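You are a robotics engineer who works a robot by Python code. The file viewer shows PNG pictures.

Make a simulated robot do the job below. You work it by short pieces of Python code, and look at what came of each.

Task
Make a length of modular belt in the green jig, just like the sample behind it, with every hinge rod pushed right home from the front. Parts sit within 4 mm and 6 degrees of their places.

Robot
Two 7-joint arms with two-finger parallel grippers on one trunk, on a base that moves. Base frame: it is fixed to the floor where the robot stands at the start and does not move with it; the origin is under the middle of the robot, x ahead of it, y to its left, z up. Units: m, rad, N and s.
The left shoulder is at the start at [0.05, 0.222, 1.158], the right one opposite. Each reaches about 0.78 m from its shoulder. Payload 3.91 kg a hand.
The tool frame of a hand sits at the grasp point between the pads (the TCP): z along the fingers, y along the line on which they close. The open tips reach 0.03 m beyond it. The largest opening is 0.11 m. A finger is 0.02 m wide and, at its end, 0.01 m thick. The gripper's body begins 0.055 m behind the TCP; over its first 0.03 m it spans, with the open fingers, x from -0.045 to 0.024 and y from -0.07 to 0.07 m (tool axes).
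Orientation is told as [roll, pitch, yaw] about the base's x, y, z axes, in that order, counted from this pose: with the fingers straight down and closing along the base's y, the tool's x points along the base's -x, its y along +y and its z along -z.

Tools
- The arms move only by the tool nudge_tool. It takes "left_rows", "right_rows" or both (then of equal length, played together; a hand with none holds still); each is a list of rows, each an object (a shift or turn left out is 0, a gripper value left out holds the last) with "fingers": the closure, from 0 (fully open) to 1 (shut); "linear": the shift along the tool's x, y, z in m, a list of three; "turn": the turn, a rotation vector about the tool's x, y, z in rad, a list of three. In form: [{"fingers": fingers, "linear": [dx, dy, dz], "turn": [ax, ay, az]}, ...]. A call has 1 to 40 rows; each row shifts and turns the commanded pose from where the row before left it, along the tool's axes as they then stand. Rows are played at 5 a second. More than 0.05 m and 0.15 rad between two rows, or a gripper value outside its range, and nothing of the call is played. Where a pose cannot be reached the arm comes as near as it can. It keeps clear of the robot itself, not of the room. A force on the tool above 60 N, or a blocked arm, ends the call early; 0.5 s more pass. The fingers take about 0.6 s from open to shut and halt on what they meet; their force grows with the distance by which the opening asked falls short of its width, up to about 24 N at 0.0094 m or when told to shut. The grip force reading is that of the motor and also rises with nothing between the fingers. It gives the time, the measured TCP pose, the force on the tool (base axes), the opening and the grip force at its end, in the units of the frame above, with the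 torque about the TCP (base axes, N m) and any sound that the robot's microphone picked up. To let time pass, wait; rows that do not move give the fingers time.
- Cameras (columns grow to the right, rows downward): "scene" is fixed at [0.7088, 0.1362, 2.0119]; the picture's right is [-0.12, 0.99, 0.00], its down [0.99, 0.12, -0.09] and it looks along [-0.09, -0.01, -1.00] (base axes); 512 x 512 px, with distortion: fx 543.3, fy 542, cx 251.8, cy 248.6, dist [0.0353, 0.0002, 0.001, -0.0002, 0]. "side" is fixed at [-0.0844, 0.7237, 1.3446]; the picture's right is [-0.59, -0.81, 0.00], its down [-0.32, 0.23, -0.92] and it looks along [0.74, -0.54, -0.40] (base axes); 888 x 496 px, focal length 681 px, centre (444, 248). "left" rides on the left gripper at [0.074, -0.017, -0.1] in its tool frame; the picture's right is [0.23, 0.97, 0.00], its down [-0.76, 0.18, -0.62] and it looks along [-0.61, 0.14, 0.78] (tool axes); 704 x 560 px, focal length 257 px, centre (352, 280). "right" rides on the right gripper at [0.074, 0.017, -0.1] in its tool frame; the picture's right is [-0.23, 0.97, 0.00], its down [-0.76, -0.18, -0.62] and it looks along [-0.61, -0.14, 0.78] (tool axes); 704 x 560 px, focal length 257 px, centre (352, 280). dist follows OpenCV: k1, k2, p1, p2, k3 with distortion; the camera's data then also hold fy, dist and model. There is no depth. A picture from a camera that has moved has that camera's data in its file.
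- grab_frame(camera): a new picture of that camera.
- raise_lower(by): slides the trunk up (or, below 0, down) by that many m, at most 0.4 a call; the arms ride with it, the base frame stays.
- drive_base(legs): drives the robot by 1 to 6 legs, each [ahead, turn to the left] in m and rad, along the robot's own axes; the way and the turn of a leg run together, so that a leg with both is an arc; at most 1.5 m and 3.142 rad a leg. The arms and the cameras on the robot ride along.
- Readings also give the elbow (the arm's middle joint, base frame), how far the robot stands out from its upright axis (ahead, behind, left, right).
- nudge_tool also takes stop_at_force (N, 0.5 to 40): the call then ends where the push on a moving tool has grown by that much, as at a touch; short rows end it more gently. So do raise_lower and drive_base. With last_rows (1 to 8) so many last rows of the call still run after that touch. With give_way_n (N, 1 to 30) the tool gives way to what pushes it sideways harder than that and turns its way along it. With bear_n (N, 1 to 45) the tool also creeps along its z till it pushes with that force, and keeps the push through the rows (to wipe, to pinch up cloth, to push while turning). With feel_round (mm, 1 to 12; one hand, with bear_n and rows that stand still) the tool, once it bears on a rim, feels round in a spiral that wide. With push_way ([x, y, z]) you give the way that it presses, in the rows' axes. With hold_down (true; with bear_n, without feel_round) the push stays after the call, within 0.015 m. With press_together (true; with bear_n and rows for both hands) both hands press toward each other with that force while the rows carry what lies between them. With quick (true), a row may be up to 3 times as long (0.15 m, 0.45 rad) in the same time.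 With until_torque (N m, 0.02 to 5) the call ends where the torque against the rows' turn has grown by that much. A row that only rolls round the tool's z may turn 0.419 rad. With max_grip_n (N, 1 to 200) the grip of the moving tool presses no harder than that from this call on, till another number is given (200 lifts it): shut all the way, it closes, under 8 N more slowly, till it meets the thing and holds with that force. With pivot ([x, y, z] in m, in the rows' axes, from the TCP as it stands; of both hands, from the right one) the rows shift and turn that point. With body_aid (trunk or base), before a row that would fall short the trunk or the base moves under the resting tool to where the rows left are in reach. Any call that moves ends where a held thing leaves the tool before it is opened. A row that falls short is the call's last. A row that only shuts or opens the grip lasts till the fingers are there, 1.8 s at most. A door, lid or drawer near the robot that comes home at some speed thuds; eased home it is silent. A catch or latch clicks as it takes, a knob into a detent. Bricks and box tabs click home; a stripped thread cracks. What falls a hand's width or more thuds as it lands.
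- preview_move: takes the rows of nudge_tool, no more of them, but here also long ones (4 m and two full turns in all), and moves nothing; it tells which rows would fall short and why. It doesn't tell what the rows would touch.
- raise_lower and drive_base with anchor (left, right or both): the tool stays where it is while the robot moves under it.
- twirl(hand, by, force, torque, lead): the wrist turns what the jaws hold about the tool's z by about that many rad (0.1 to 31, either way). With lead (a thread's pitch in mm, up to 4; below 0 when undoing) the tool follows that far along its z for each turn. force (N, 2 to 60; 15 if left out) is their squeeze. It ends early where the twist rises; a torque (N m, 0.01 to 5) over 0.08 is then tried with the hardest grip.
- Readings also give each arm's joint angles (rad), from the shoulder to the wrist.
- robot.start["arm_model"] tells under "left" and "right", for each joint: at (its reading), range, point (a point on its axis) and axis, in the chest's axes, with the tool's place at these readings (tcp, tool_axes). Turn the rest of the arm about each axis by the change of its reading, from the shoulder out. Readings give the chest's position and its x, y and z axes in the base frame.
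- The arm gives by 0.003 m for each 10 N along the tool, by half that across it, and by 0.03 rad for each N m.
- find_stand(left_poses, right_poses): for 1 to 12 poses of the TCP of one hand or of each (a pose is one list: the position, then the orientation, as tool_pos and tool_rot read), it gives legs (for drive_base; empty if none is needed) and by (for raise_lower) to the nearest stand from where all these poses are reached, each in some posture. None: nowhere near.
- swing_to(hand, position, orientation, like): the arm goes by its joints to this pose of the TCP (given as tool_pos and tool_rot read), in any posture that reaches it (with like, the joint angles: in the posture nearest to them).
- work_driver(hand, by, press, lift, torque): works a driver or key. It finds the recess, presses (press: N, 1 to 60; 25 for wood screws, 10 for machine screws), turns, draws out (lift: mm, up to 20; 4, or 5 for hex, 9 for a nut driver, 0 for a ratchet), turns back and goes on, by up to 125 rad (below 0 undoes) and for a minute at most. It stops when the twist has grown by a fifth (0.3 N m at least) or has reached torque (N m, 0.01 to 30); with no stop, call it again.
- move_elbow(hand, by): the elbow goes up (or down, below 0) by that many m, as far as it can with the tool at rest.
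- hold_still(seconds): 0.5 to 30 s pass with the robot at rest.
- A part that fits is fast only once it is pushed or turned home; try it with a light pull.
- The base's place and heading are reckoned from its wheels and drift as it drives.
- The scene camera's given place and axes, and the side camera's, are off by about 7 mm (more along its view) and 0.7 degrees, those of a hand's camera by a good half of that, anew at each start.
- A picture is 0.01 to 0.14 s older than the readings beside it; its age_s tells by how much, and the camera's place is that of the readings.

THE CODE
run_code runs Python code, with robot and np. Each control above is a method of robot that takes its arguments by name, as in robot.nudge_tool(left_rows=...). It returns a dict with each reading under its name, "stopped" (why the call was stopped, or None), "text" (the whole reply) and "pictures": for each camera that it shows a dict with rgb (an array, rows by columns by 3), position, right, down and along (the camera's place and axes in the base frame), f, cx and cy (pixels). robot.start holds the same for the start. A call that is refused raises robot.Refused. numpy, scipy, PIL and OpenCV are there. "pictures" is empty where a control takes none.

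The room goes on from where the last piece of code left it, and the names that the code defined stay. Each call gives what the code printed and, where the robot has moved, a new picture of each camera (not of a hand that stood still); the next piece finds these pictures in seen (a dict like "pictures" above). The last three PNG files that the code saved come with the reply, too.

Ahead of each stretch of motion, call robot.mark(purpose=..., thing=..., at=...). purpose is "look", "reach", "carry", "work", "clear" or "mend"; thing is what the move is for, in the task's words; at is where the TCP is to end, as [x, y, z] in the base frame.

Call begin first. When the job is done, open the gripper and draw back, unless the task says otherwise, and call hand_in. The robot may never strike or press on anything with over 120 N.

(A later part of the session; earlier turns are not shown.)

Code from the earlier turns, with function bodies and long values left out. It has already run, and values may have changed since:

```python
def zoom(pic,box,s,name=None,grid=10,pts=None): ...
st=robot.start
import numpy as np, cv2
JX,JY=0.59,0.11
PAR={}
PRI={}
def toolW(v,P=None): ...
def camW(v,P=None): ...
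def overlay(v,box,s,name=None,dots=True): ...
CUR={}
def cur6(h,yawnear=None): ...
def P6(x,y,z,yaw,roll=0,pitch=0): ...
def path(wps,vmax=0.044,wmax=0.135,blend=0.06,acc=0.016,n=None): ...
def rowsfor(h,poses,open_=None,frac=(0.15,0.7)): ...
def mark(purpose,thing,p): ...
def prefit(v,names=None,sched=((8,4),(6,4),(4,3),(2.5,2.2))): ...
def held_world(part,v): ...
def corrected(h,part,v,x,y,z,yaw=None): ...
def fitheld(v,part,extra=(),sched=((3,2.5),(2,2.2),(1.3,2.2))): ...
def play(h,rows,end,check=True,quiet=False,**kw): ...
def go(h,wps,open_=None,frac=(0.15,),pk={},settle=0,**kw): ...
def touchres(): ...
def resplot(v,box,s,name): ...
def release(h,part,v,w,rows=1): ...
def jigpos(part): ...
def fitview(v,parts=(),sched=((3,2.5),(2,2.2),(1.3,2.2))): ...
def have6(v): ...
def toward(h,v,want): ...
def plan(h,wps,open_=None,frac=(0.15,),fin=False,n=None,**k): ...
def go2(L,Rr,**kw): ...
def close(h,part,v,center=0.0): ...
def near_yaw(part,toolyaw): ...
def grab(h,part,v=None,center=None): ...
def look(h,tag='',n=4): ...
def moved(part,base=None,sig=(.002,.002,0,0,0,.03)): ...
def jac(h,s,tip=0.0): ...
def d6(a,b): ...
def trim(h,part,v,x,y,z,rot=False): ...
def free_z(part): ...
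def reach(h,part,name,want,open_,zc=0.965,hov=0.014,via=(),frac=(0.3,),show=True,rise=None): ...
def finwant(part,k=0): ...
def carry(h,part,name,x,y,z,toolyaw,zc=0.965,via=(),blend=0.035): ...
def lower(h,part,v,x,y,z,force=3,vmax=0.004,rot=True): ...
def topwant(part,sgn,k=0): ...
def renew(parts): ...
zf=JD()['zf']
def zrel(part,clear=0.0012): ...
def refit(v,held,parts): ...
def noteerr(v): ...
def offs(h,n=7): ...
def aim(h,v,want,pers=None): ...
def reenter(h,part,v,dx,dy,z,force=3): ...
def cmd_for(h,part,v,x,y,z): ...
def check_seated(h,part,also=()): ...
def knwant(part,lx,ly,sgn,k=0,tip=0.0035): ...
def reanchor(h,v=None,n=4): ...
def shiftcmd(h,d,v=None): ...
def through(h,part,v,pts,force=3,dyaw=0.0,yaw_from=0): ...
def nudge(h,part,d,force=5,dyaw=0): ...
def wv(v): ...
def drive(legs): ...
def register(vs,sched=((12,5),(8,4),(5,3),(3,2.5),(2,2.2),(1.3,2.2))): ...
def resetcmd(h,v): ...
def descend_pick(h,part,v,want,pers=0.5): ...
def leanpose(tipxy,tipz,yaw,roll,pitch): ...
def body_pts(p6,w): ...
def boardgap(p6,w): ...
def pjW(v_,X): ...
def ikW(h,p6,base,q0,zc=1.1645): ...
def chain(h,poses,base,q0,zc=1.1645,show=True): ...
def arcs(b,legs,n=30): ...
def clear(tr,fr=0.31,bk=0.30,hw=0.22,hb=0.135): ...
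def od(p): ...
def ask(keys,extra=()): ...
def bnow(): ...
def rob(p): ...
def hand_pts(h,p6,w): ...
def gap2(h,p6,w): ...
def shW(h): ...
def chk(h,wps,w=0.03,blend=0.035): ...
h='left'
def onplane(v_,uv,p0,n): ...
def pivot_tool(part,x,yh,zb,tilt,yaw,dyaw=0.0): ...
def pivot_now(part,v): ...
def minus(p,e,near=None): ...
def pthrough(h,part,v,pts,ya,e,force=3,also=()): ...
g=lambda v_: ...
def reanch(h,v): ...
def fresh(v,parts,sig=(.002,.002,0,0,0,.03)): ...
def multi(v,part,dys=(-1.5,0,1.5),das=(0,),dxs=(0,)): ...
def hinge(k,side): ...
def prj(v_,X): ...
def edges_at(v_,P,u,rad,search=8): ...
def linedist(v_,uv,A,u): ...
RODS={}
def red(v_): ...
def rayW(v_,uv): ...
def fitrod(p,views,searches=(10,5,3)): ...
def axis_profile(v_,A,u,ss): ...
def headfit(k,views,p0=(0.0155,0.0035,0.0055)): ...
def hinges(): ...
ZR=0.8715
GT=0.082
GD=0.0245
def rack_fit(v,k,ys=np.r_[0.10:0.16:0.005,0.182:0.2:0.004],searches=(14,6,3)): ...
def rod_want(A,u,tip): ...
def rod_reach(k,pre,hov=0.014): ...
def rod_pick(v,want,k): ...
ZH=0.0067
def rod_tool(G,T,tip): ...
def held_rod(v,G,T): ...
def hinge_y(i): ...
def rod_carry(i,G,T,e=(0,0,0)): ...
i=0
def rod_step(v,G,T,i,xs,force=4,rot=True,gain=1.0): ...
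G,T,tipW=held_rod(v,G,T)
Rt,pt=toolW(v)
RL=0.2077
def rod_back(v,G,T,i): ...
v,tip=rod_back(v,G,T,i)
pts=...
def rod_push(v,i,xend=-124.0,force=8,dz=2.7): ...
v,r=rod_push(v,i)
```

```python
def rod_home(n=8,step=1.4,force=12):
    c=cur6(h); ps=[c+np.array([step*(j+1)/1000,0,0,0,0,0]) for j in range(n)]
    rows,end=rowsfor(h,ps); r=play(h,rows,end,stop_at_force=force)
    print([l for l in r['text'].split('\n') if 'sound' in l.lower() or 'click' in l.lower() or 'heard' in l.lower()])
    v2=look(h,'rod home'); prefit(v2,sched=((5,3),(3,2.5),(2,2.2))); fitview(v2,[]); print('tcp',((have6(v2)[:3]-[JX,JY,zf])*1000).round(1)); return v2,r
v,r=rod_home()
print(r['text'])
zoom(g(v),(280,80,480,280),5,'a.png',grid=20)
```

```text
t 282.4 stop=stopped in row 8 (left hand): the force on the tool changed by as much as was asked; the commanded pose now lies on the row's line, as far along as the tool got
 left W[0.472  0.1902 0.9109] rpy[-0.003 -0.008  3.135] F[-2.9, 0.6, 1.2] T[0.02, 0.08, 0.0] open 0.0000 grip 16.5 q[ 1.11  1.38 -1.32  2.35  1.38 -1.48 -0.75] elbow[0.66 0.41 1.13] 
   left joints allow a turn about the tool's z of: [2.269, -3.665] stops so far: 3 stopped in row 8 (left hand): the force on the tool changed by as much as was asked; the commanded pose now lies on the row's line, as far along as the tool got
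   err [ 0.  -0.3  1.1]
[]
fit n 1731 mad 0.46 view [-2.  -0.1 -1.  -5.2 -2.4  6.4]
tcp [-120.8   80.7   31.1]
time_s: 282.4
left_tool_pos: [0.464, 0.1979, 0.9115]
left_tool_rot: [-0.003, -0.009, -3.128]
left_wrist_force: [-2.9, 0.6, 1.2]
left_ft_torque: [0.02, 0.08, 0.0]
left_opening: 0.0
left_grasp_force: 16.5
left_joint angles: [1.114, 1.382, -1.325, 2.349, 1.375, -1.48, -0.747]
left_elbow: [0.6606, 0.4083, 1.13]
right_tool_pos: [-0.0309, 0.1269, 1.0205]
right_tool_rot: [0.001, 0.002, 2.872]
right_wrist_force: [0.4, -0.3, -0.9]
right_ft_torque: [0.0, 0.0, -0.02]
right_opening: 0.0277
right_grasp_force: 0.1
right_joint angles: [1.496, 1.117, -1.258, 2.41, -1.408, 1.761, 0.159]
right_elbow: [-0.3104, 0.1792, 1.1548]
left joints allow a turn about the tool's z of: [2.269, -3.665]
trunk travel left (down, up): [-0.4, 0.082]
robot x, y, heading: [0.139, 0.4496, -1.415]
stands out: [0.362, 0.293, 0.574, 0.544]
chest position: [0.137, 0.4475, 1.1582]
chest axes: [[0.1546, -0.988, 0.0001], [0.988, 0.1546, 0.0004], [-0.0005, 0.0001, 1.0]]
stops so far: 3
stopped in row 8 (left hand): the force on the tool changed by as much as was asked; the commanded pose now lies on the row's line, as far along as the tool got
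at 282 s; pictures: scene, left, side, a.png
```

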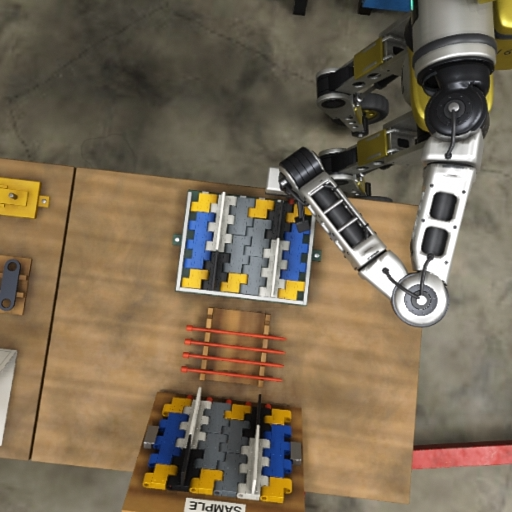

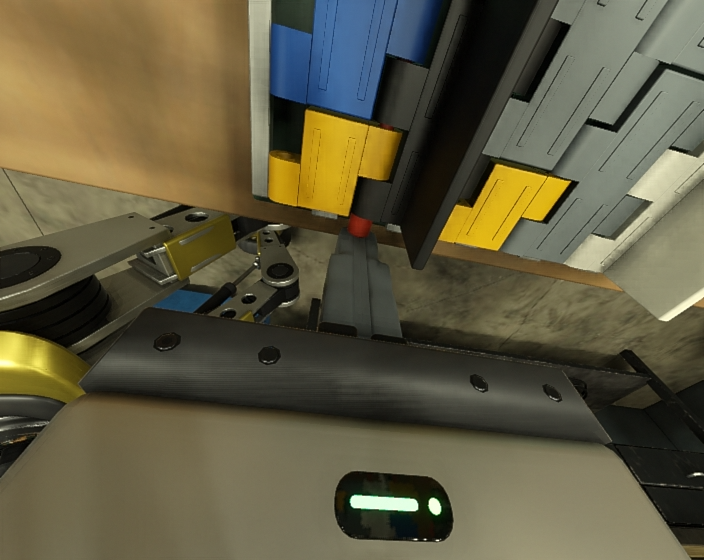

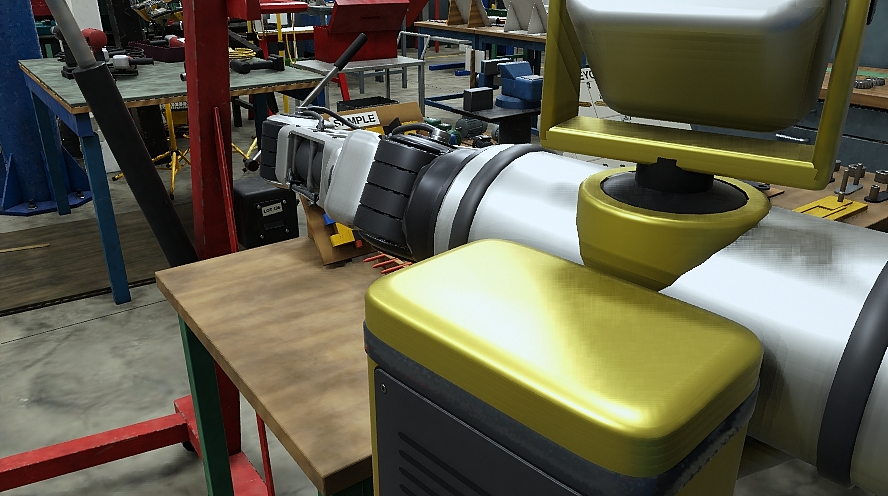

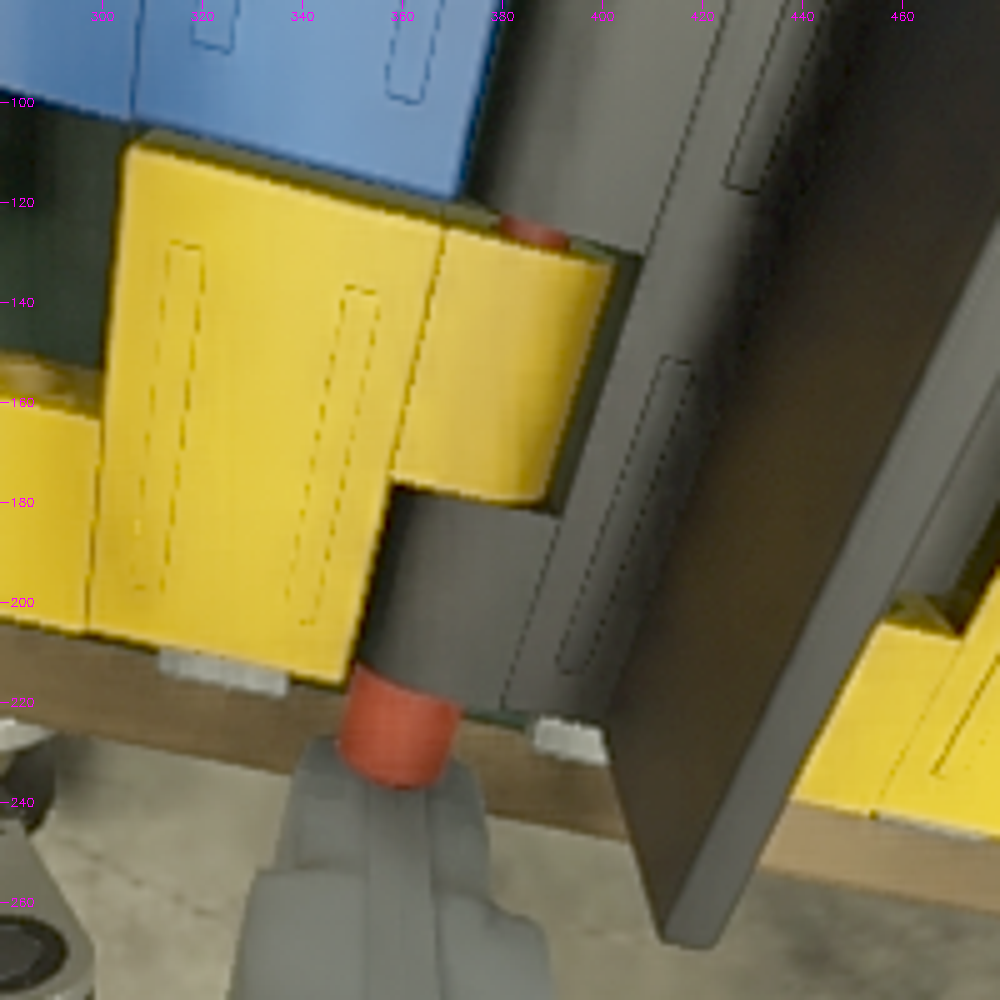

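```python
def shiftx(parts,dx):
    for p in parts:
        n=CUR[p]; PAR[n][0]+=dx/1000; PRI[n][:]=PAR[n]
fresh(v,['kL','yA','bA','gC','yE','wA','yB','gD','gA']); shiftx(['kL','wA','gC'],1.6); shiftx(['bA'],1.2); shiftx(['yA','yB'],0.3)
fitview(v,['kL','yA','bA','gC','yE','gA'],sched=((4,2.5),(3,2.5),(2,2.2),(1.3,2.2),(1.3,2.2)))
print('tcp',((have6(v)[:3]-[JX,JY,zf])*1000).round(1))
overlay(v,(200,0,620,330),2.6,'a.png')
def leave():
    c=cur6(h,-np.pi); a=c+[-0.007,0,0.003,0,0,0]; b=a.copy(); b[2]=0.978; b[0]-=0.003; return [a,b]
def rod_reach(k,pre,hov=0.014):
    want=P6(RODS[k][:2].mean(),0.2137-GT,ZR+GD,-np.pi/2); ov=want.copy(); ov[2]=0.972; hv=want.copy(); hv[2]+=hov
    chk(h,[*pre,ov,hv],0.018,blend=0.03); mark('reach','hinge rod',want)
    r=go(h,[*pre,ov,hv],open_=(0.018 if abs(st[h+'_opening']-0.018)>0.002 else None),frac=(0.4,),pk=dict(blend=0.03,fin=True))
    v=look(h,'hover rod'); prefit(v,sched=((5,3),(3,2.5))); fitview(v,[]); print('e',(d6(v['cmd'],have6(v))*1000).round(1))
    return v,rod_want(*rack_fit(v,k))
ps=path([cur6(h,-np.pi)]+leave()+[P6(0.772,0.1317,0.972,-np.pi/2)],blend=0.03); print(((ps[:8,:3]-[JX,JY,zf])*1000).round(1))
```

```text
fit n 2003 mad 0.18 view [-0.7 -0.   0.3  0.4 -0.3 -1.4]
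   kL [-58.28  60.57   0.     0.     0.    -0.42] sd [0.06 0.05 0.   0.   0.   0.73] n 549
   yA [-78.84 101.12   0.     0.     0.     0.17] sd [0.07 0.05 0.   0.   0.   1.46] n 233
   bA [  1.88 101.32   0.     0.     0.     0.1 ] sd [0.07 0.08 0.   0.   0.   1.21] n 200
   gC [-19.21  20.88   0.     0.     0.     0.03] sd [0.05 0.06 0.   0.   0.   1.56] n 233
   yE [-80.62  20.56   0.     0.     0.     0.68] sd [0.05 0.06 0.   0.   0.   2.37] n 176
   gA [-60.27 -18.83   0.     0.     0.     0.38] sd [0.04 0.05 0.   0.   0.   1.23] n 298
tcp [-119.4   80.8   32.4]
[[-124.1   80.5   40.2]
 [-126.5   80.5   67.1]
 [-113.7   77.8   98.4]
 [ -88.7   73.    98.4]
 [ -63.8   68.3   97.9]
 [ -38.8   63.6   97.4]
 [ -13.9   58.8   96.9]
 [  11.    54.1   96.4]]
at 282 s; pictures: a.png
```

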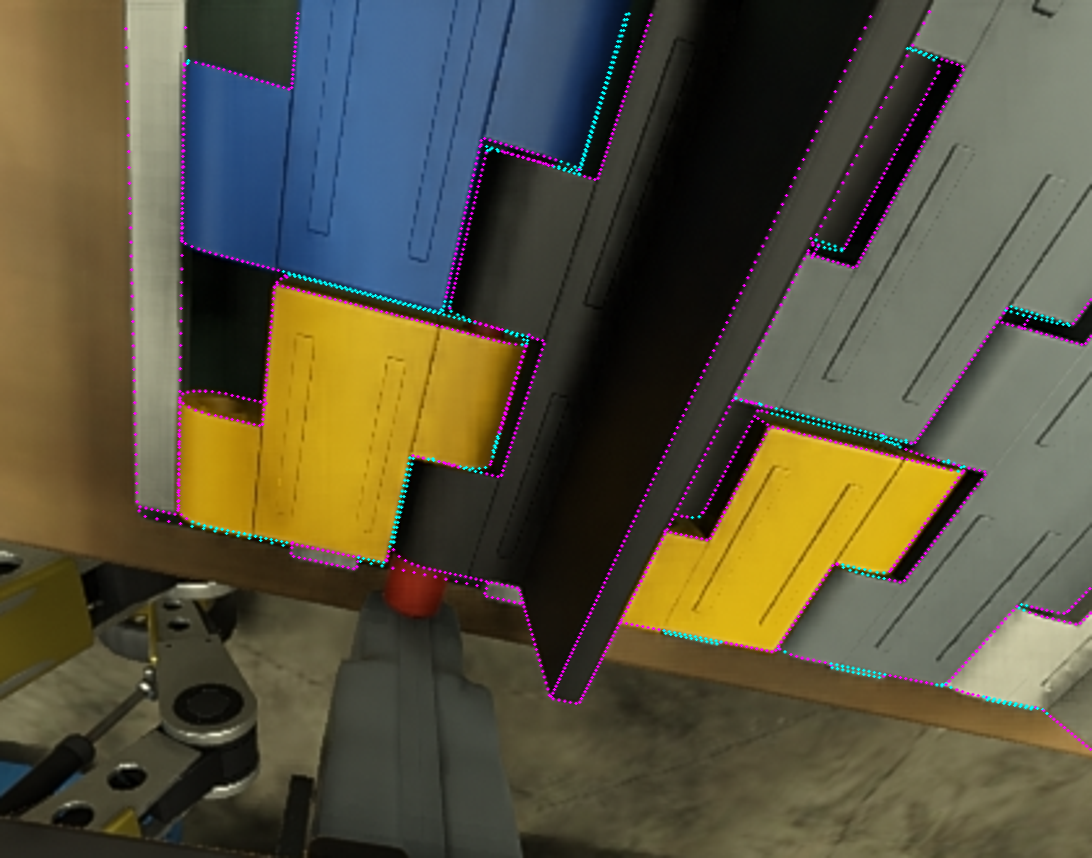

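```python
k=1; i=1
v,want=rod_reach(k,leave())
d=want-have6(v); print((d*1000).round(1)); assert abs(d[0])<0.004 and abs(d[1])<0.006
v,G,T=rod_pick(v,want,k)
assert abs(G[1])<0.0015 and abs(T[1])<0.003 and 0.078<T[0]<0.087
v=rod_carry(i,G,T)
G,T,tipW=held_rod(v,G,T); print(hinge_y(i))
zoom(g(v),(240,0,560,130),4,'a.png',grid=20)
```

```text
rows 17 wd 0.254..0.496 board gap 0.071
t 286.4 stop=None
 left W[0.773  0.131  0.9114] rpy[-0.004 -0.003 -1.571] F[-0.3, 0.6, -0.8] T[0.03, -0.01, 0.0] open 0.0180 grip 0.1 q[ 1.13  1.4  -1.24  1.25  1.54 -1.45 -0.29] elbow[0.66 0.41 1.13] 
   left joints allow a turn about the tool's z of: [2.618, -3.142] stops so far: 3
   err [ 0.7 -0.7  1.4]
fit n 1369 mad 0.24 view [-0.7 -0.1 -0.3 -0.1 -0.3 -2.9]
e [ 0.   0.2  1.2 -2.4  3.8 -3.9]
rod 1 x [771.65 772.63] n 17 mad 0.03 r 2.89 tip y 213.6
[ -0.   -0.3 -15.2   3.7   2.4  -1.3]
t 287.7 stop=None
 left W[0.7723 0.1318 0.8958] rpy[-0.003 -0.005 -1.571] F[-0.5, -1.1, -0.2] T[-0.02, -0.03, -0.02] open 0.0180 grip 0.2 q[ 1.1   1.39 -1.25  1.24  1.54 -1.41 -0.3 ] elbow[0.66 0.41 1.13] 
   left joints allow a turn about the tool's z of: [2.618, -3.142] stops so far: 3
   err [0.1 0.5 1. ]
t 288.3 stop=None
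 left W[0.7725 0.1318 0.8958] rpy[-0.001 -0.005 -1.571] F[0.1, -0.1, -0.3] T[0.02, 0.02, -0.04] open 0.0042 grip 24.0 q[ 1.1   1.39 -1.25  1.24  1.54 -1.41 -0.3 ] elbow[0.66 0.41 1.13] 
   left joints allow a turn about the tool's z of: [2.618, -3.142] stops so far: 3
fit n 1034 mad 0.29 view [-0.1 -0.1  0.   1.2  0.7 -2.5]
rod 1 x [771.91 772.49] n 12 mad 0.03 r 3.00 tip y 213.6
in hand: grip [ 0.    0.21 24.84] tip [82.28  0.19 24.59]
rows 17 wd 0.280..0.497 board gap 0.069
t 292.7 stop=None
 left W[0.396  0.1509 0.9101] rpy[-0.   -0.   -3.14] F[1.3, -0.6, 0.1] T[0.0, -0.03, 0.01] open 0.0042 grip 24.5 q[ 1.17  1.03 -1.35  2.27  1.34 -1.61 -0.49] elbow[0.63 0.32 1.09] 
   left joints allow a turn about the tool's z of: [2.443, -3.491] stops so far: 3
   err [-1.3  0.1 -0.4]
fit n 713 mad 0.32 view [-0.1 -0.2  0.3  1.  -0.2  0.1]
e [-1.7 -0.3  0.2  1.5 -3.   2. ]
held rod y [0.29 0.15] n 18 r 2.91 seen length 82.8 of 82.3 
 tip at [-112.16   40.51    7.13] dir mrad [3.4 3. ]
(np.float64(40.32), np.float64(40.86))
at 293 s; pictures: scene, left, side, a.png
```

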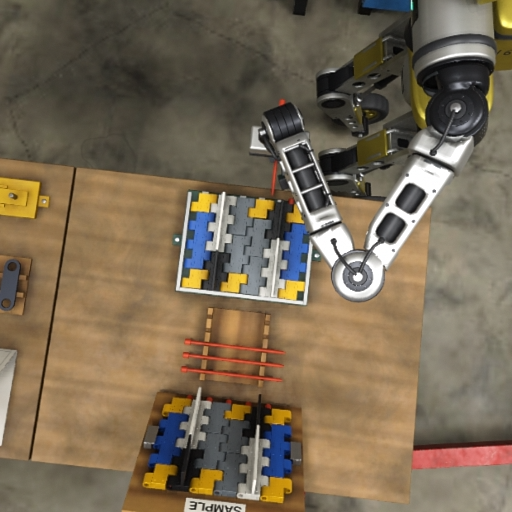

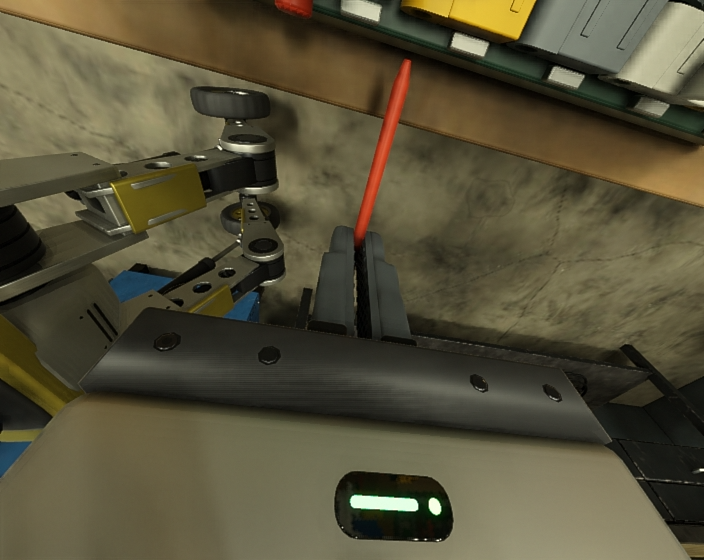

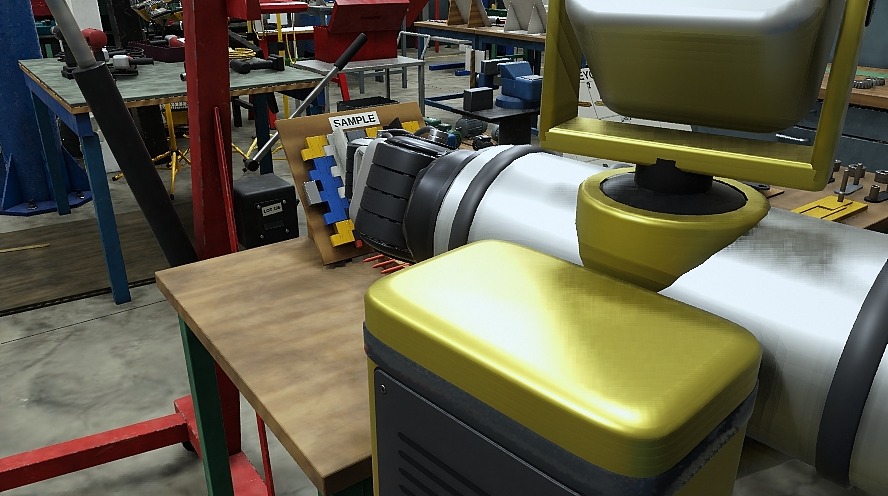

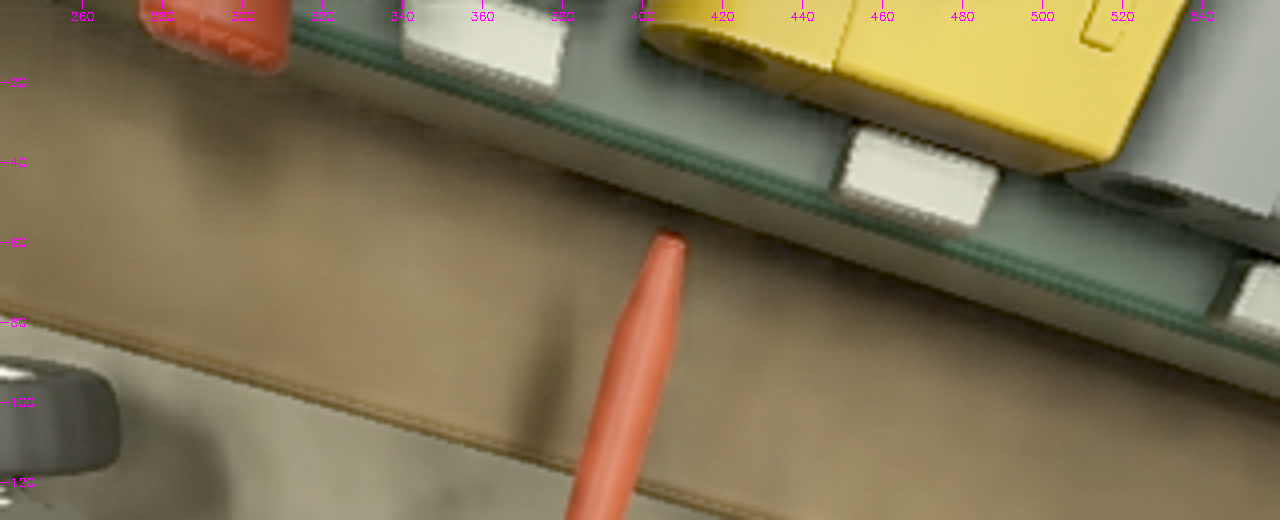

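```python
mark('work','hinge rod',rod_tool(G,T,(-36,40.6,6.7)))
v,r=rod_step(v,G,T,i,list(np.linspace(-108,-89.4,5)),force=6,gain=0.8)
Rt,pt=toolW(v); print('tip',((pt+Rt@T-[JX,JY,zf])*1000).round(1),'cam',((camW(v)[1]-[JX,JY,zf])*1000).round(1))
zoom(g(v),(220,10,480,150),5,'a.png',grid=20)
```

```text
corr [ 4.2  0.1 -0.3  0.   0.   0. ]
t 294.0 stop=None
 left W[0.4198 0.1506 0.9113] rpy[-0.   -0.   -3.14] F[0.6, 0.0, 0.0] T[0.01, 0.02, -0.01] open 0.0042 grip 23.8 q[ 1.16  1.11 -1.33  2.26  1.35 -1.58 -0.58] elbow[0.64 0.34 1.1 ] 
   left joints allow a turn about the tool's z of: [2.443, -3.665] stops so far: 3
   err [-0.3 -0.3  1.2]
fit n 1222 mad 0.39 view [-0.9 -0.9  0.   3.2  2.1  0.9]
e [-1.2  0.   1.8  3.5 -0.5  2.3]
tip [-88.9  41.    8.1] cam [-96.9  58.9 129.5]
at 294 s; pictures: scene, left, side, a.png
```

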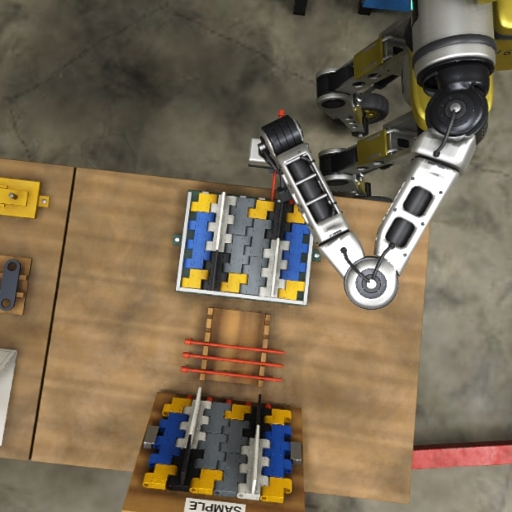

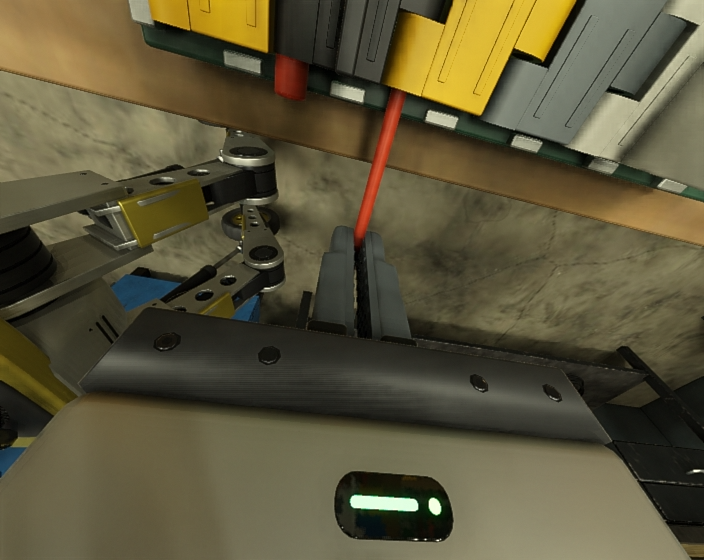

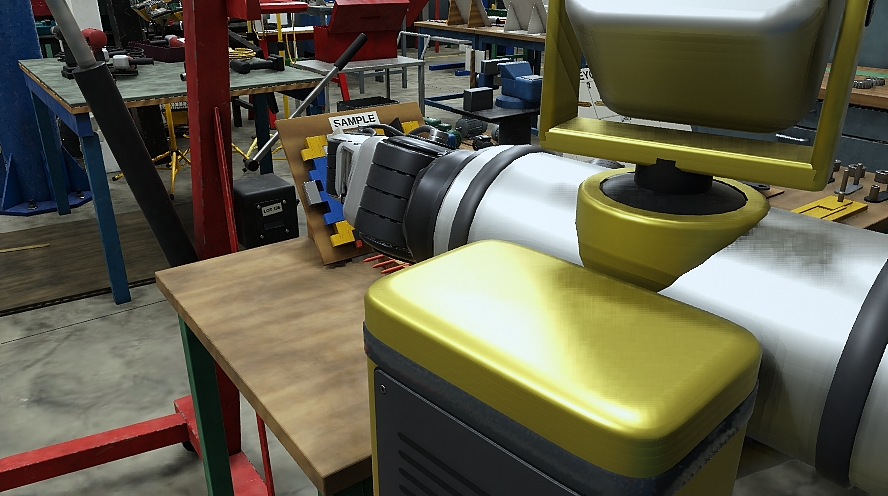

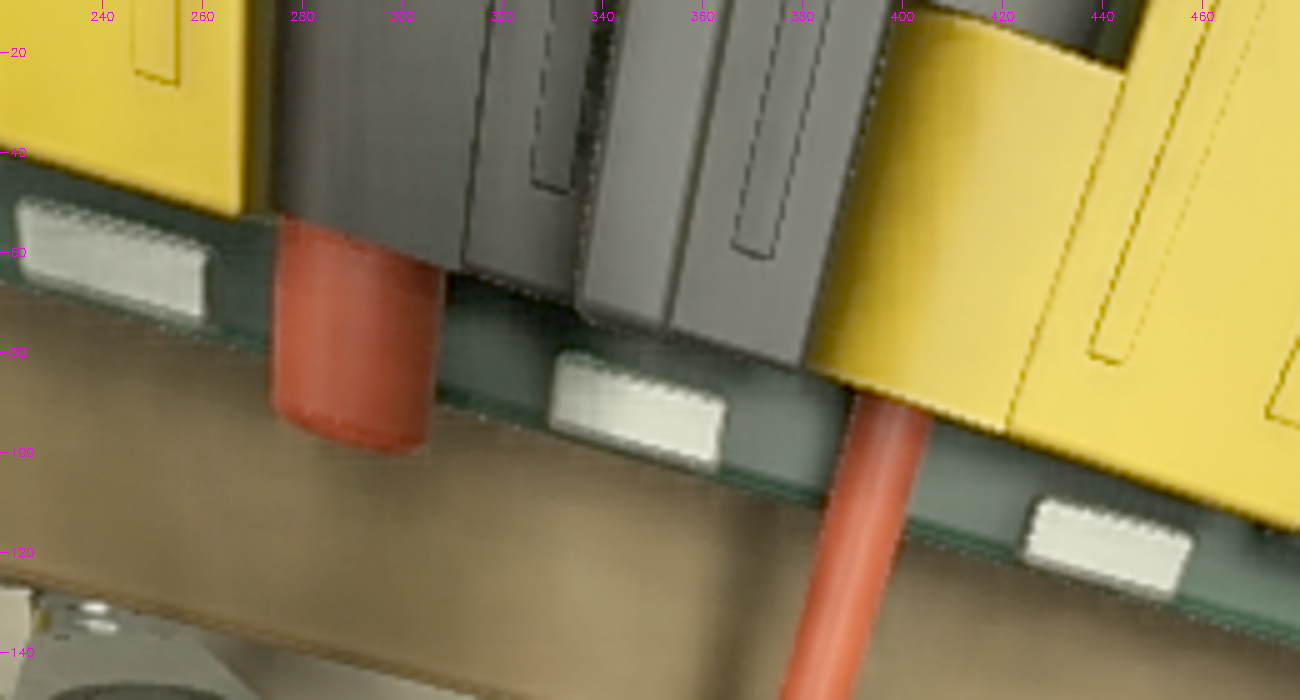

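```python
v,r=rod_step(v,G,T,i,list(np.linspace(-85,-36,11)),force=6,gain=0.8)
assert not r['stopped']
Rt,pt=toolW(v); print('tip',((pt+Rt@T-[JX,JY,zf])*1000).round(1),'grip',((pt+Rt@G-[JX,JY,zf])*1000).round(1))
RL=0.2085
v,tip=rod_back(v,G,T,i)
def head_seen(v):
    """where the rod lies across the shut fingers (tool y, mm) just ahead of the head"""
    Rt,pt=toolW(v); A=pt+Rt@[0,0,0.025]; u=Rt[:,0]
    o=[linedist(v,e,A,u).mean() for e in (edges_at(v,A+u*s,u,0.003,10) for s in (0.034,0.038,0.042,0.046)) if e is not None]
    pr=axis_profile(v,A,u,np.arange(0.008,0.03,0.0002)); print('rod off',np.round(np.array(o)*1000,1),'head begins %.1f'%(8+0.2*np.argmax(pr>0.075))); return o
o=head_seen(v); assert len(o)>=3 and abs(np.median(o))<0.0035
v,r=rod_push(v,i,xend=-122.5)
zoom(g(v),(240,40,560,300),3.5,'a.png',grid=20)
```

```text
corr [ 3.9 -0.3 -1.2  0.   0.   0. ]
t 296.6 stop=None
 left W[0.4721 0.1501 0.9094] rpy[-0.    -0.002 -3.138] F[-0.5, -0.3, -1.0] T[-0.03, 0.0, 0.0] open 0.0042 grip 23.7 q[ 1.14  1.26 -1.31  2.21  1.38 -1.52 -0.77] elbow[0.65 0.37 1.12] 
   left joints allow a turn about the tool's z of: [2.094, -3.665] stops so far: 3
   err [-0.9 -0.5  0.5]
fit n 2033 mad 0.41 view [-0.4  0.5 -0.5 -2.1  0.1 -2.9]
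e [-1.4  0.3  0.3 -1.3 -1.   0.2]
tip [-36.2  40.6   5.6] grip [-118.5   40.5    5.5]
t 299.1 stop=None
 left W[0.3275 0.1489 0.9072] rpy[-0.002  0.002 -3.138] F[0.4, -0.3, 0.1] T[0.01, 0.0, 0.0] open 0.0001 grip 18.9 q[ 1.16  0.78 -1.37  2.24  1.28 -1.67 -0.28] elbow[0.59 0.26 1.08] 
   left joints allow a turn about the tool's z of: [2.793, -3.316] stops so far: 3
   err [-2.1 -1.7  1.4]
rod off [-0.3 -0.2 -0.2 -0.2] head begins 16.2
t 305.1 stop=None
 left W[0.4694 0.1518 0.9104] rpy[-0.002 -0.    -3.138] F[-0.4, 0.5, 0.2] T[-0.03, 0.01, 0.02] open 0.0001 grip 18.5 q[ 1.11  1.26 -1.29  2.22  1.37 -1.53 -0.76] elbow[0.65 0.38 1.12] 
   left joints allow a turn about the tool's z of: [2.269, -3.665] stops so far: 3
   err [-0.3  0.5  1.9]
fit n 2110 mad 0.36 view [-0.3  0.1 -0.1  0.3 -0.6 -2.4]
tcp [-121.4   42.7   30.6]
at 305 s; pictures: scene, left, side, a.png
```

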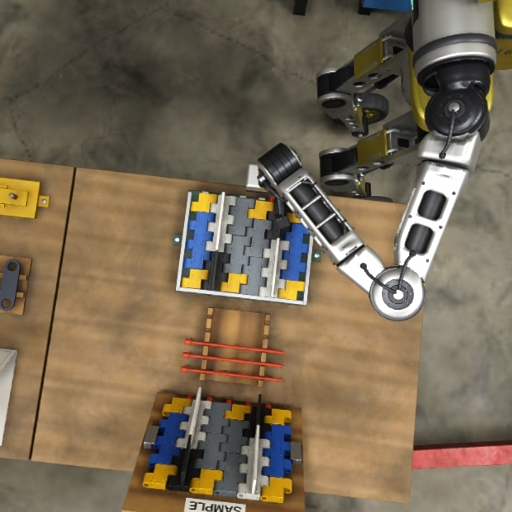

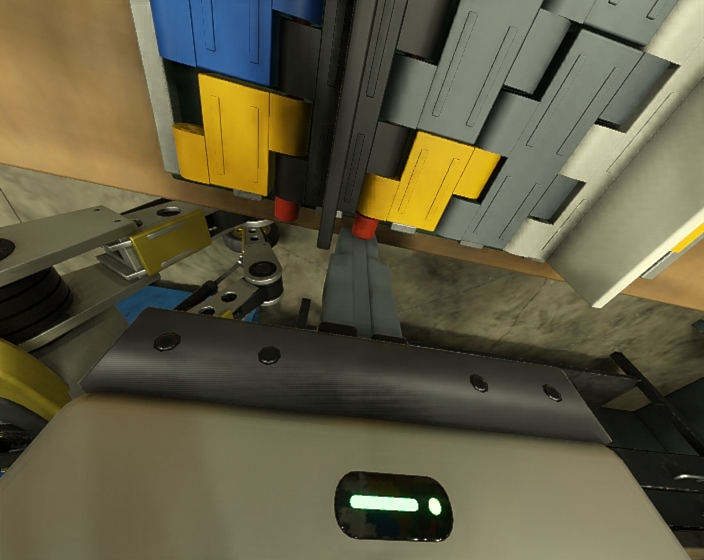

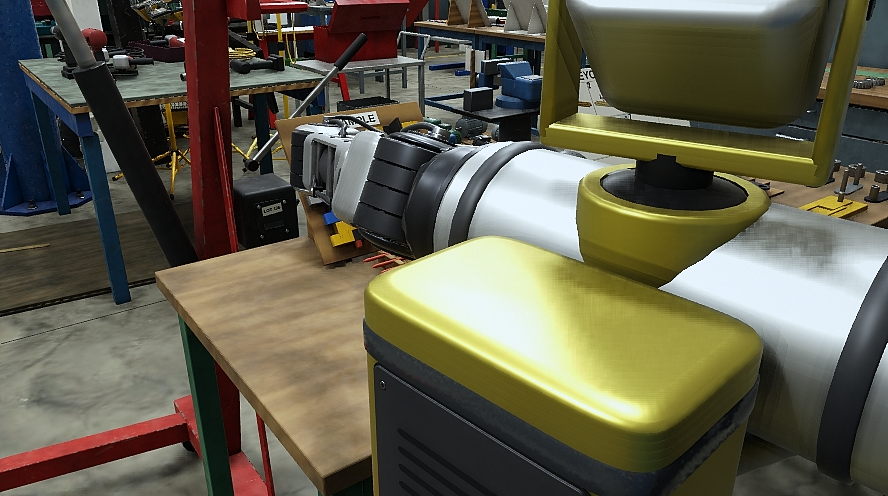

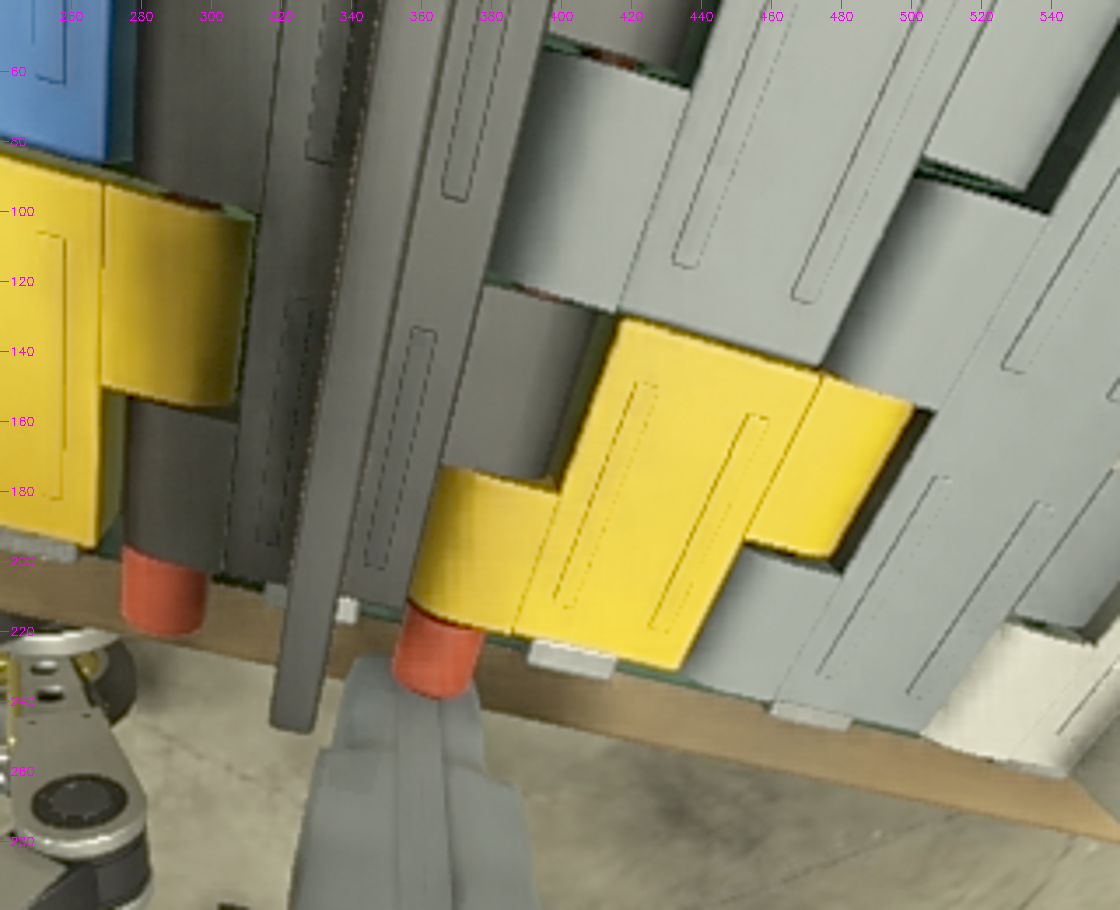

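```python
v,r=rod_home(n=7)
assert r['stopped']
def upd(v,parts,pre={}):
    fresh(v,parts)
    for p,dx in pre.items(): shiftx([p],dx)
    fitview(v,parts,sched=((3,2.5),(3,2.5),(2,2.2),(1.3,2.2),(1.3,2.2))); print('tcp',((have6(v)[:3]-[JX,JY,zf])*1000).round(1))
upd(v,['kL','yA','bA','gC','yE','gA','wB'],{'yE':2.2,'gA':1.0})
overlay(v,(200,0,620,330),2.6,'a.png')
```

```text
t 307.2 stop=stopped in row 7 (left hand): the force on the tool changed by as much as was asked; the commanded pose now lies on the row's line, as far along as the tool got
 left W[0.4717 0.1527 0.9093] rpy[-0.001 -0.01   3.14 ] F[-2.1, -0.4, 1.6] T[0.03, 0.06, -0.03] open 0.0001 grip 18.9 q[ 1.1   1.27 -1.28  2.21  1.37 -1.51 -0.78] elbow[0.65 0.38 1.12] 
   left joints allow a turn about the tool's z of: [2.094, -3.665] stops so far: 3 stopped in row 7 (left hand): the force on the tool changed by as much as was asked; the commanded pose now lies on the row's line, as far along as the tool got
   err [-0.   1.4  0.9]
[]
fit n 1960 mad 0.34 view [-0.6 -0.1 -0.1  2.   0.6 -5.3]
tcp [-118.9   42.3   30.2]
fit n 2353 mad 0.20 view [-0.4 -0.2  0.  -0.8  1.4  0.6]
   kL [-58.33  60.89   0.     0.     0.     0.28] sd [0.06 0.05 0.   0.   0.   0.97] n 389
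   yA [-78.99 101.27   0.     0.     0.     0.12] sd [0.07 0.04 0.   0.   0.   1.36] n 297
   bA [  1.81 101.34   0.     0.     0.    -0.07] sd [0.08 0.11 0.   0.   0.   2.06] n 192
   gC [-18.54  21.15   0.     0.     0.    -0.4 ] sd [0.04 0.06 0.   0.   0.   1.51] n 228
   yE [-77.53  20.88   0.     0.     0.    -0.34] sd [0.04 0.05 0.   0.   0.   1.79] n 243
   gA [-58.83 -19.08   0.     0.     0.    -0.69] sd [0.03 0.05 0.   0.   0.   1.03] n 384
   wB [-39.94 -58.7    0.     0.     0.     0.02] sd [0.05 0.06 0.   0.   0.   1.18] n 314
tcp [-118.7   42.2   30.3]
at 307 s; pictures: scene, side, a.png
```

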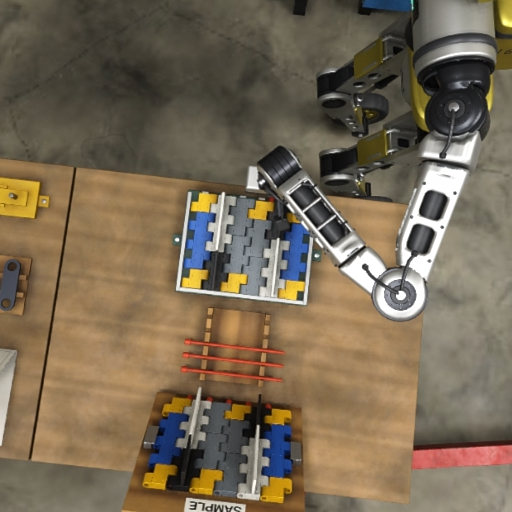

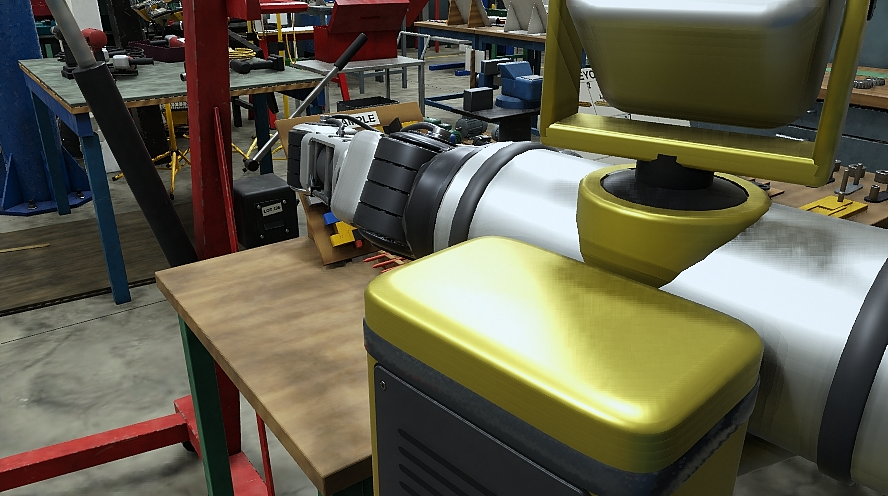

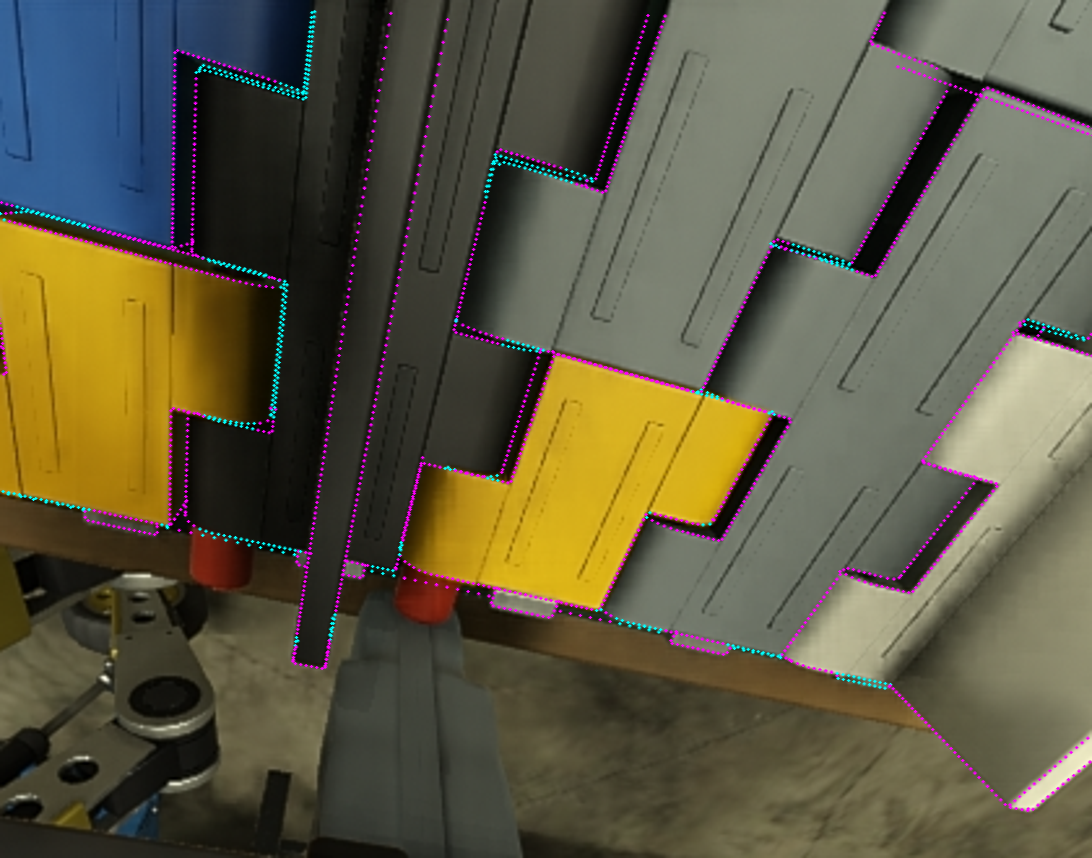

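```python
fresh(v,['wA','gD','yB','gB','yC']); 
for p,x in (('wA',40.6),('gD',60.5),('yB',80.5)):
    PAR[CUR[p]][0]=JX+x/1000; PRI[CUR[p]][:]=PAR[CUR[p]]
def fetch(k,i):
    v,want=rod_reach(k,leave())
    d=want-have6(v); print((d*1000).round(1)); assert abs(d[0])<0.004 and abs(d[1])<0.006
    fitview(v,[p for p in ('wA','gD','yB','yC') if len(v['M']['grp'].get(CUR[p],[]))>60])
    v,G,T=rod_pick(v,want,k)
    assert abs(G[1])<0.0015 and abs(T[1])<0.003 and 0.078<T[0]<0.087
    v=rod_carry(i,G,T)
    G,T,tipW=held_rod(v,G,T); print(hinge_y(i))
    zoom(g(v),(240,0,560,130),4,'a.png',grid=20,pts=prj(v,np.array([[JX-0.099,JY+hinge_y(i)[0]/1000,zf+ZH]])))
    return v,G,T
k=2; i=2
v,G,T=fetch(k,i)
```

```text
rows 17 wd 0.292..0.519 board gap 0.048
t 311.2 stop=None
 left W[0.8013 0.1327 0.9097] rpy[-0.003  0.    -1.571] F[1.4, 1.0, 1.1] T[0.0, -0.01, 0.0] open 0.0180 grip 0.0 q[ 1.15  1.35 -1.23  1.09  1.52 -1.47 -0.41] elbow[0.66 0.4  1.13] 
   left joints allow a turn about the tool's z of: [2.618, -3.316] stops so far: 3
   err [ 0.9  1.1 -0.3]
fit n 1001 mad 0.31 view [-0.8 -1.6 -1.3  2.  -0.7 -1.7]
e [-0.5 -0.8 -1.6  2.5  2.7 -2.4]
rod 2 x [799.01 799.74] n 17 mad 0.04 r 2.91 tip y 213.4
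[ -0.5   0.5 -12.4   2.7  -2.5  -1.5]
fit n 1061 mad 0.19 view [-0.1 -0.6 -0.7 -1.  -1.  -1.3]
   wA [40.88 61.9   0.    0.    0.    0.14] sd [0.05 0.13 0.   0.   0.   1.85] n 307
   gD [60.89 22.21  0.    0.    0.   -0.15] sd [0.05 0.08 0.   0.   0.   1.75] n 233
   yB [ 81.02 101.62   0.     0.     0.     0.15] sd [0.12 0.13 0.   0.   0.   5.73] n 109
   yC [ 79.98 -17.53   0.     0.     0.     0.52] sd [0.07 0.1  0.   0.   0.   3.37] n 141
t 312.5 stop=None
 left W[0.8013 0.1294 0.8966] rpy[-0.003  0.    -1.571] F[0.2, -0.4, 0.7] T[0.01, 0.02, -0.04] open 0.0180 grip 0.0 q[ 1.12  1.34 -1.23  1.08  1.53 -1.44 -0.41] elbow[0.66 0.4  1.13] 
   left joints allow a turn about the tool's z of: [2.618, -3.316] stops so far: 3
   err [ 2.3 -1.9 -0.4]
t 313.1 stop=None
 left W[0.8013 0.1294 0.8964] rpy[-0.003  0.    -1.571] F[-0.7, -0.6, 0.2] T[0.01, 0.0, 0.03] open 0.0045 grip 23.7 q[ 1.12  1.34 -1.23  1.08  1.53 -1.44 -0.41] elbow[0.66 0.4  1.13] 
   left joints allow a turn about the tool's z of: [2.618, -3.316] stops so far: 3
fit n 766 mad 0.33 view [-1.2  0.5 -0.2 -1.6  0.1 -1.4]
rod 2 x [798.7  799.19] n 12 mad 0.03 r 3.02 tip y 213.8
in hand: grip [ 0.    0.09 24.88] tip [83.47  0.14 24.79]
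rows 17 wd 0.319..0.518 board gap 0.048
t 317.5 stop=None
 left W[0.3971 0.1084 0.9075] rpy[-0.003 -0.004 -3.137] F[0.9, 0.8, -0.1] T[0.01, -0.03, 0.0] open 0.0045 grip 24.2 q[ 1.14  0.94 -1.29  2.11  1.32 -1.63 -0.58] elbow[0.62 0.3  1.09] 
   left joints allow a turn about the tool's z of: [2.443, -3.665] stops so far: 3
   err [ 1.1 -2.8 -2.9]
fit n 792 mad 0.43 view [-0.3  0.2  1.4 -0.3  2.4  0.2]
e [ 0.9 -1.6 -0.   2.8  5.   3.3]
held rod y [0.09 0.14] n 18 r 2.92 seen length 83.9 of 83.5 
 tip at [-109.71   -0.01    6.25] dir mrad [ 3.3 -5. ]
(np.float64(1.4), np.float64(1.0))
at 318 s; pictures: scene, left, side, a.png
```

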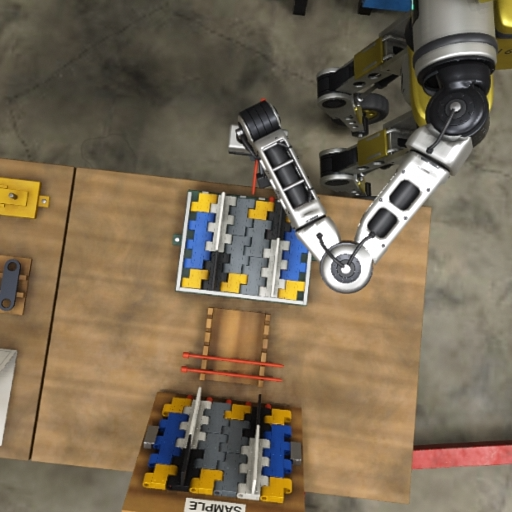

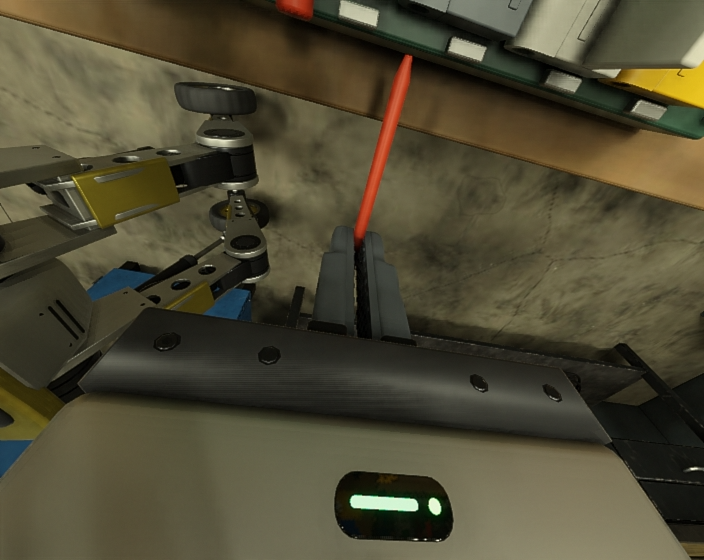

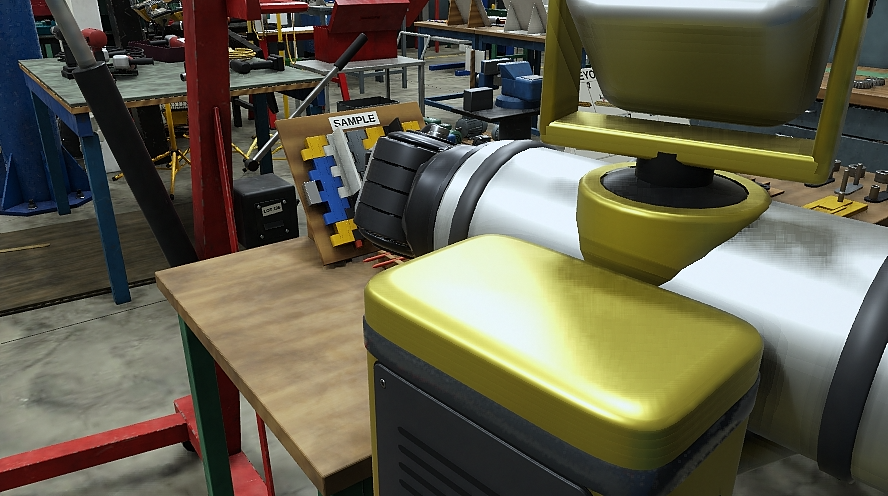

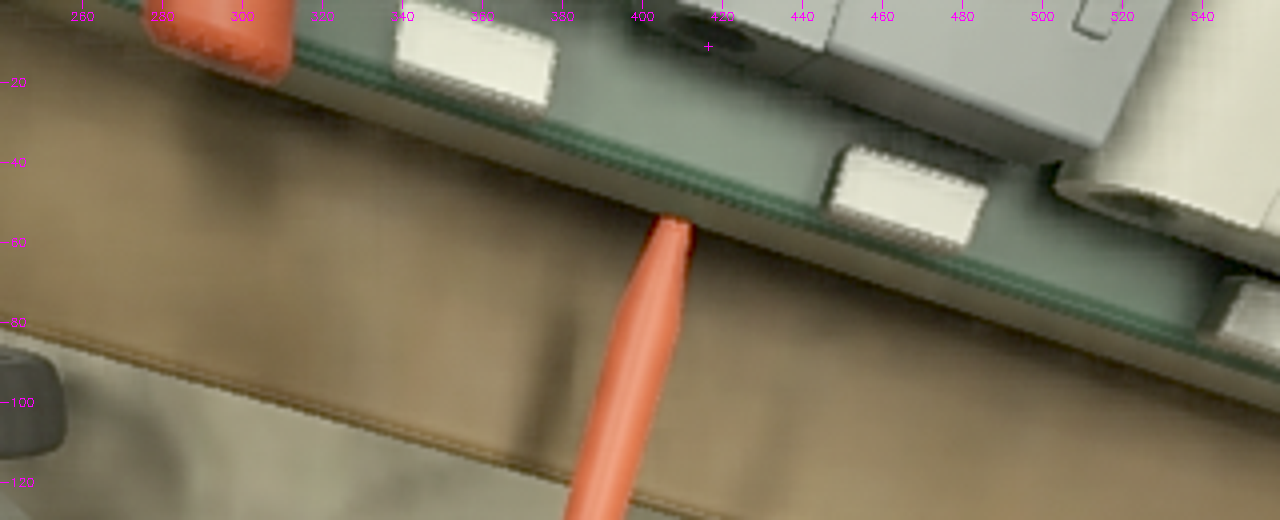

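```python
import inspect
print(i,k,h)
print(cur6(h) if callable(cur6) else cur6)
```

```text
2 2 left
[ 0.3961  0.1113  0.9105 -0.     -0.0011 -3.141 ]
at 318 s; pictures: none, as the robot has not moved
```

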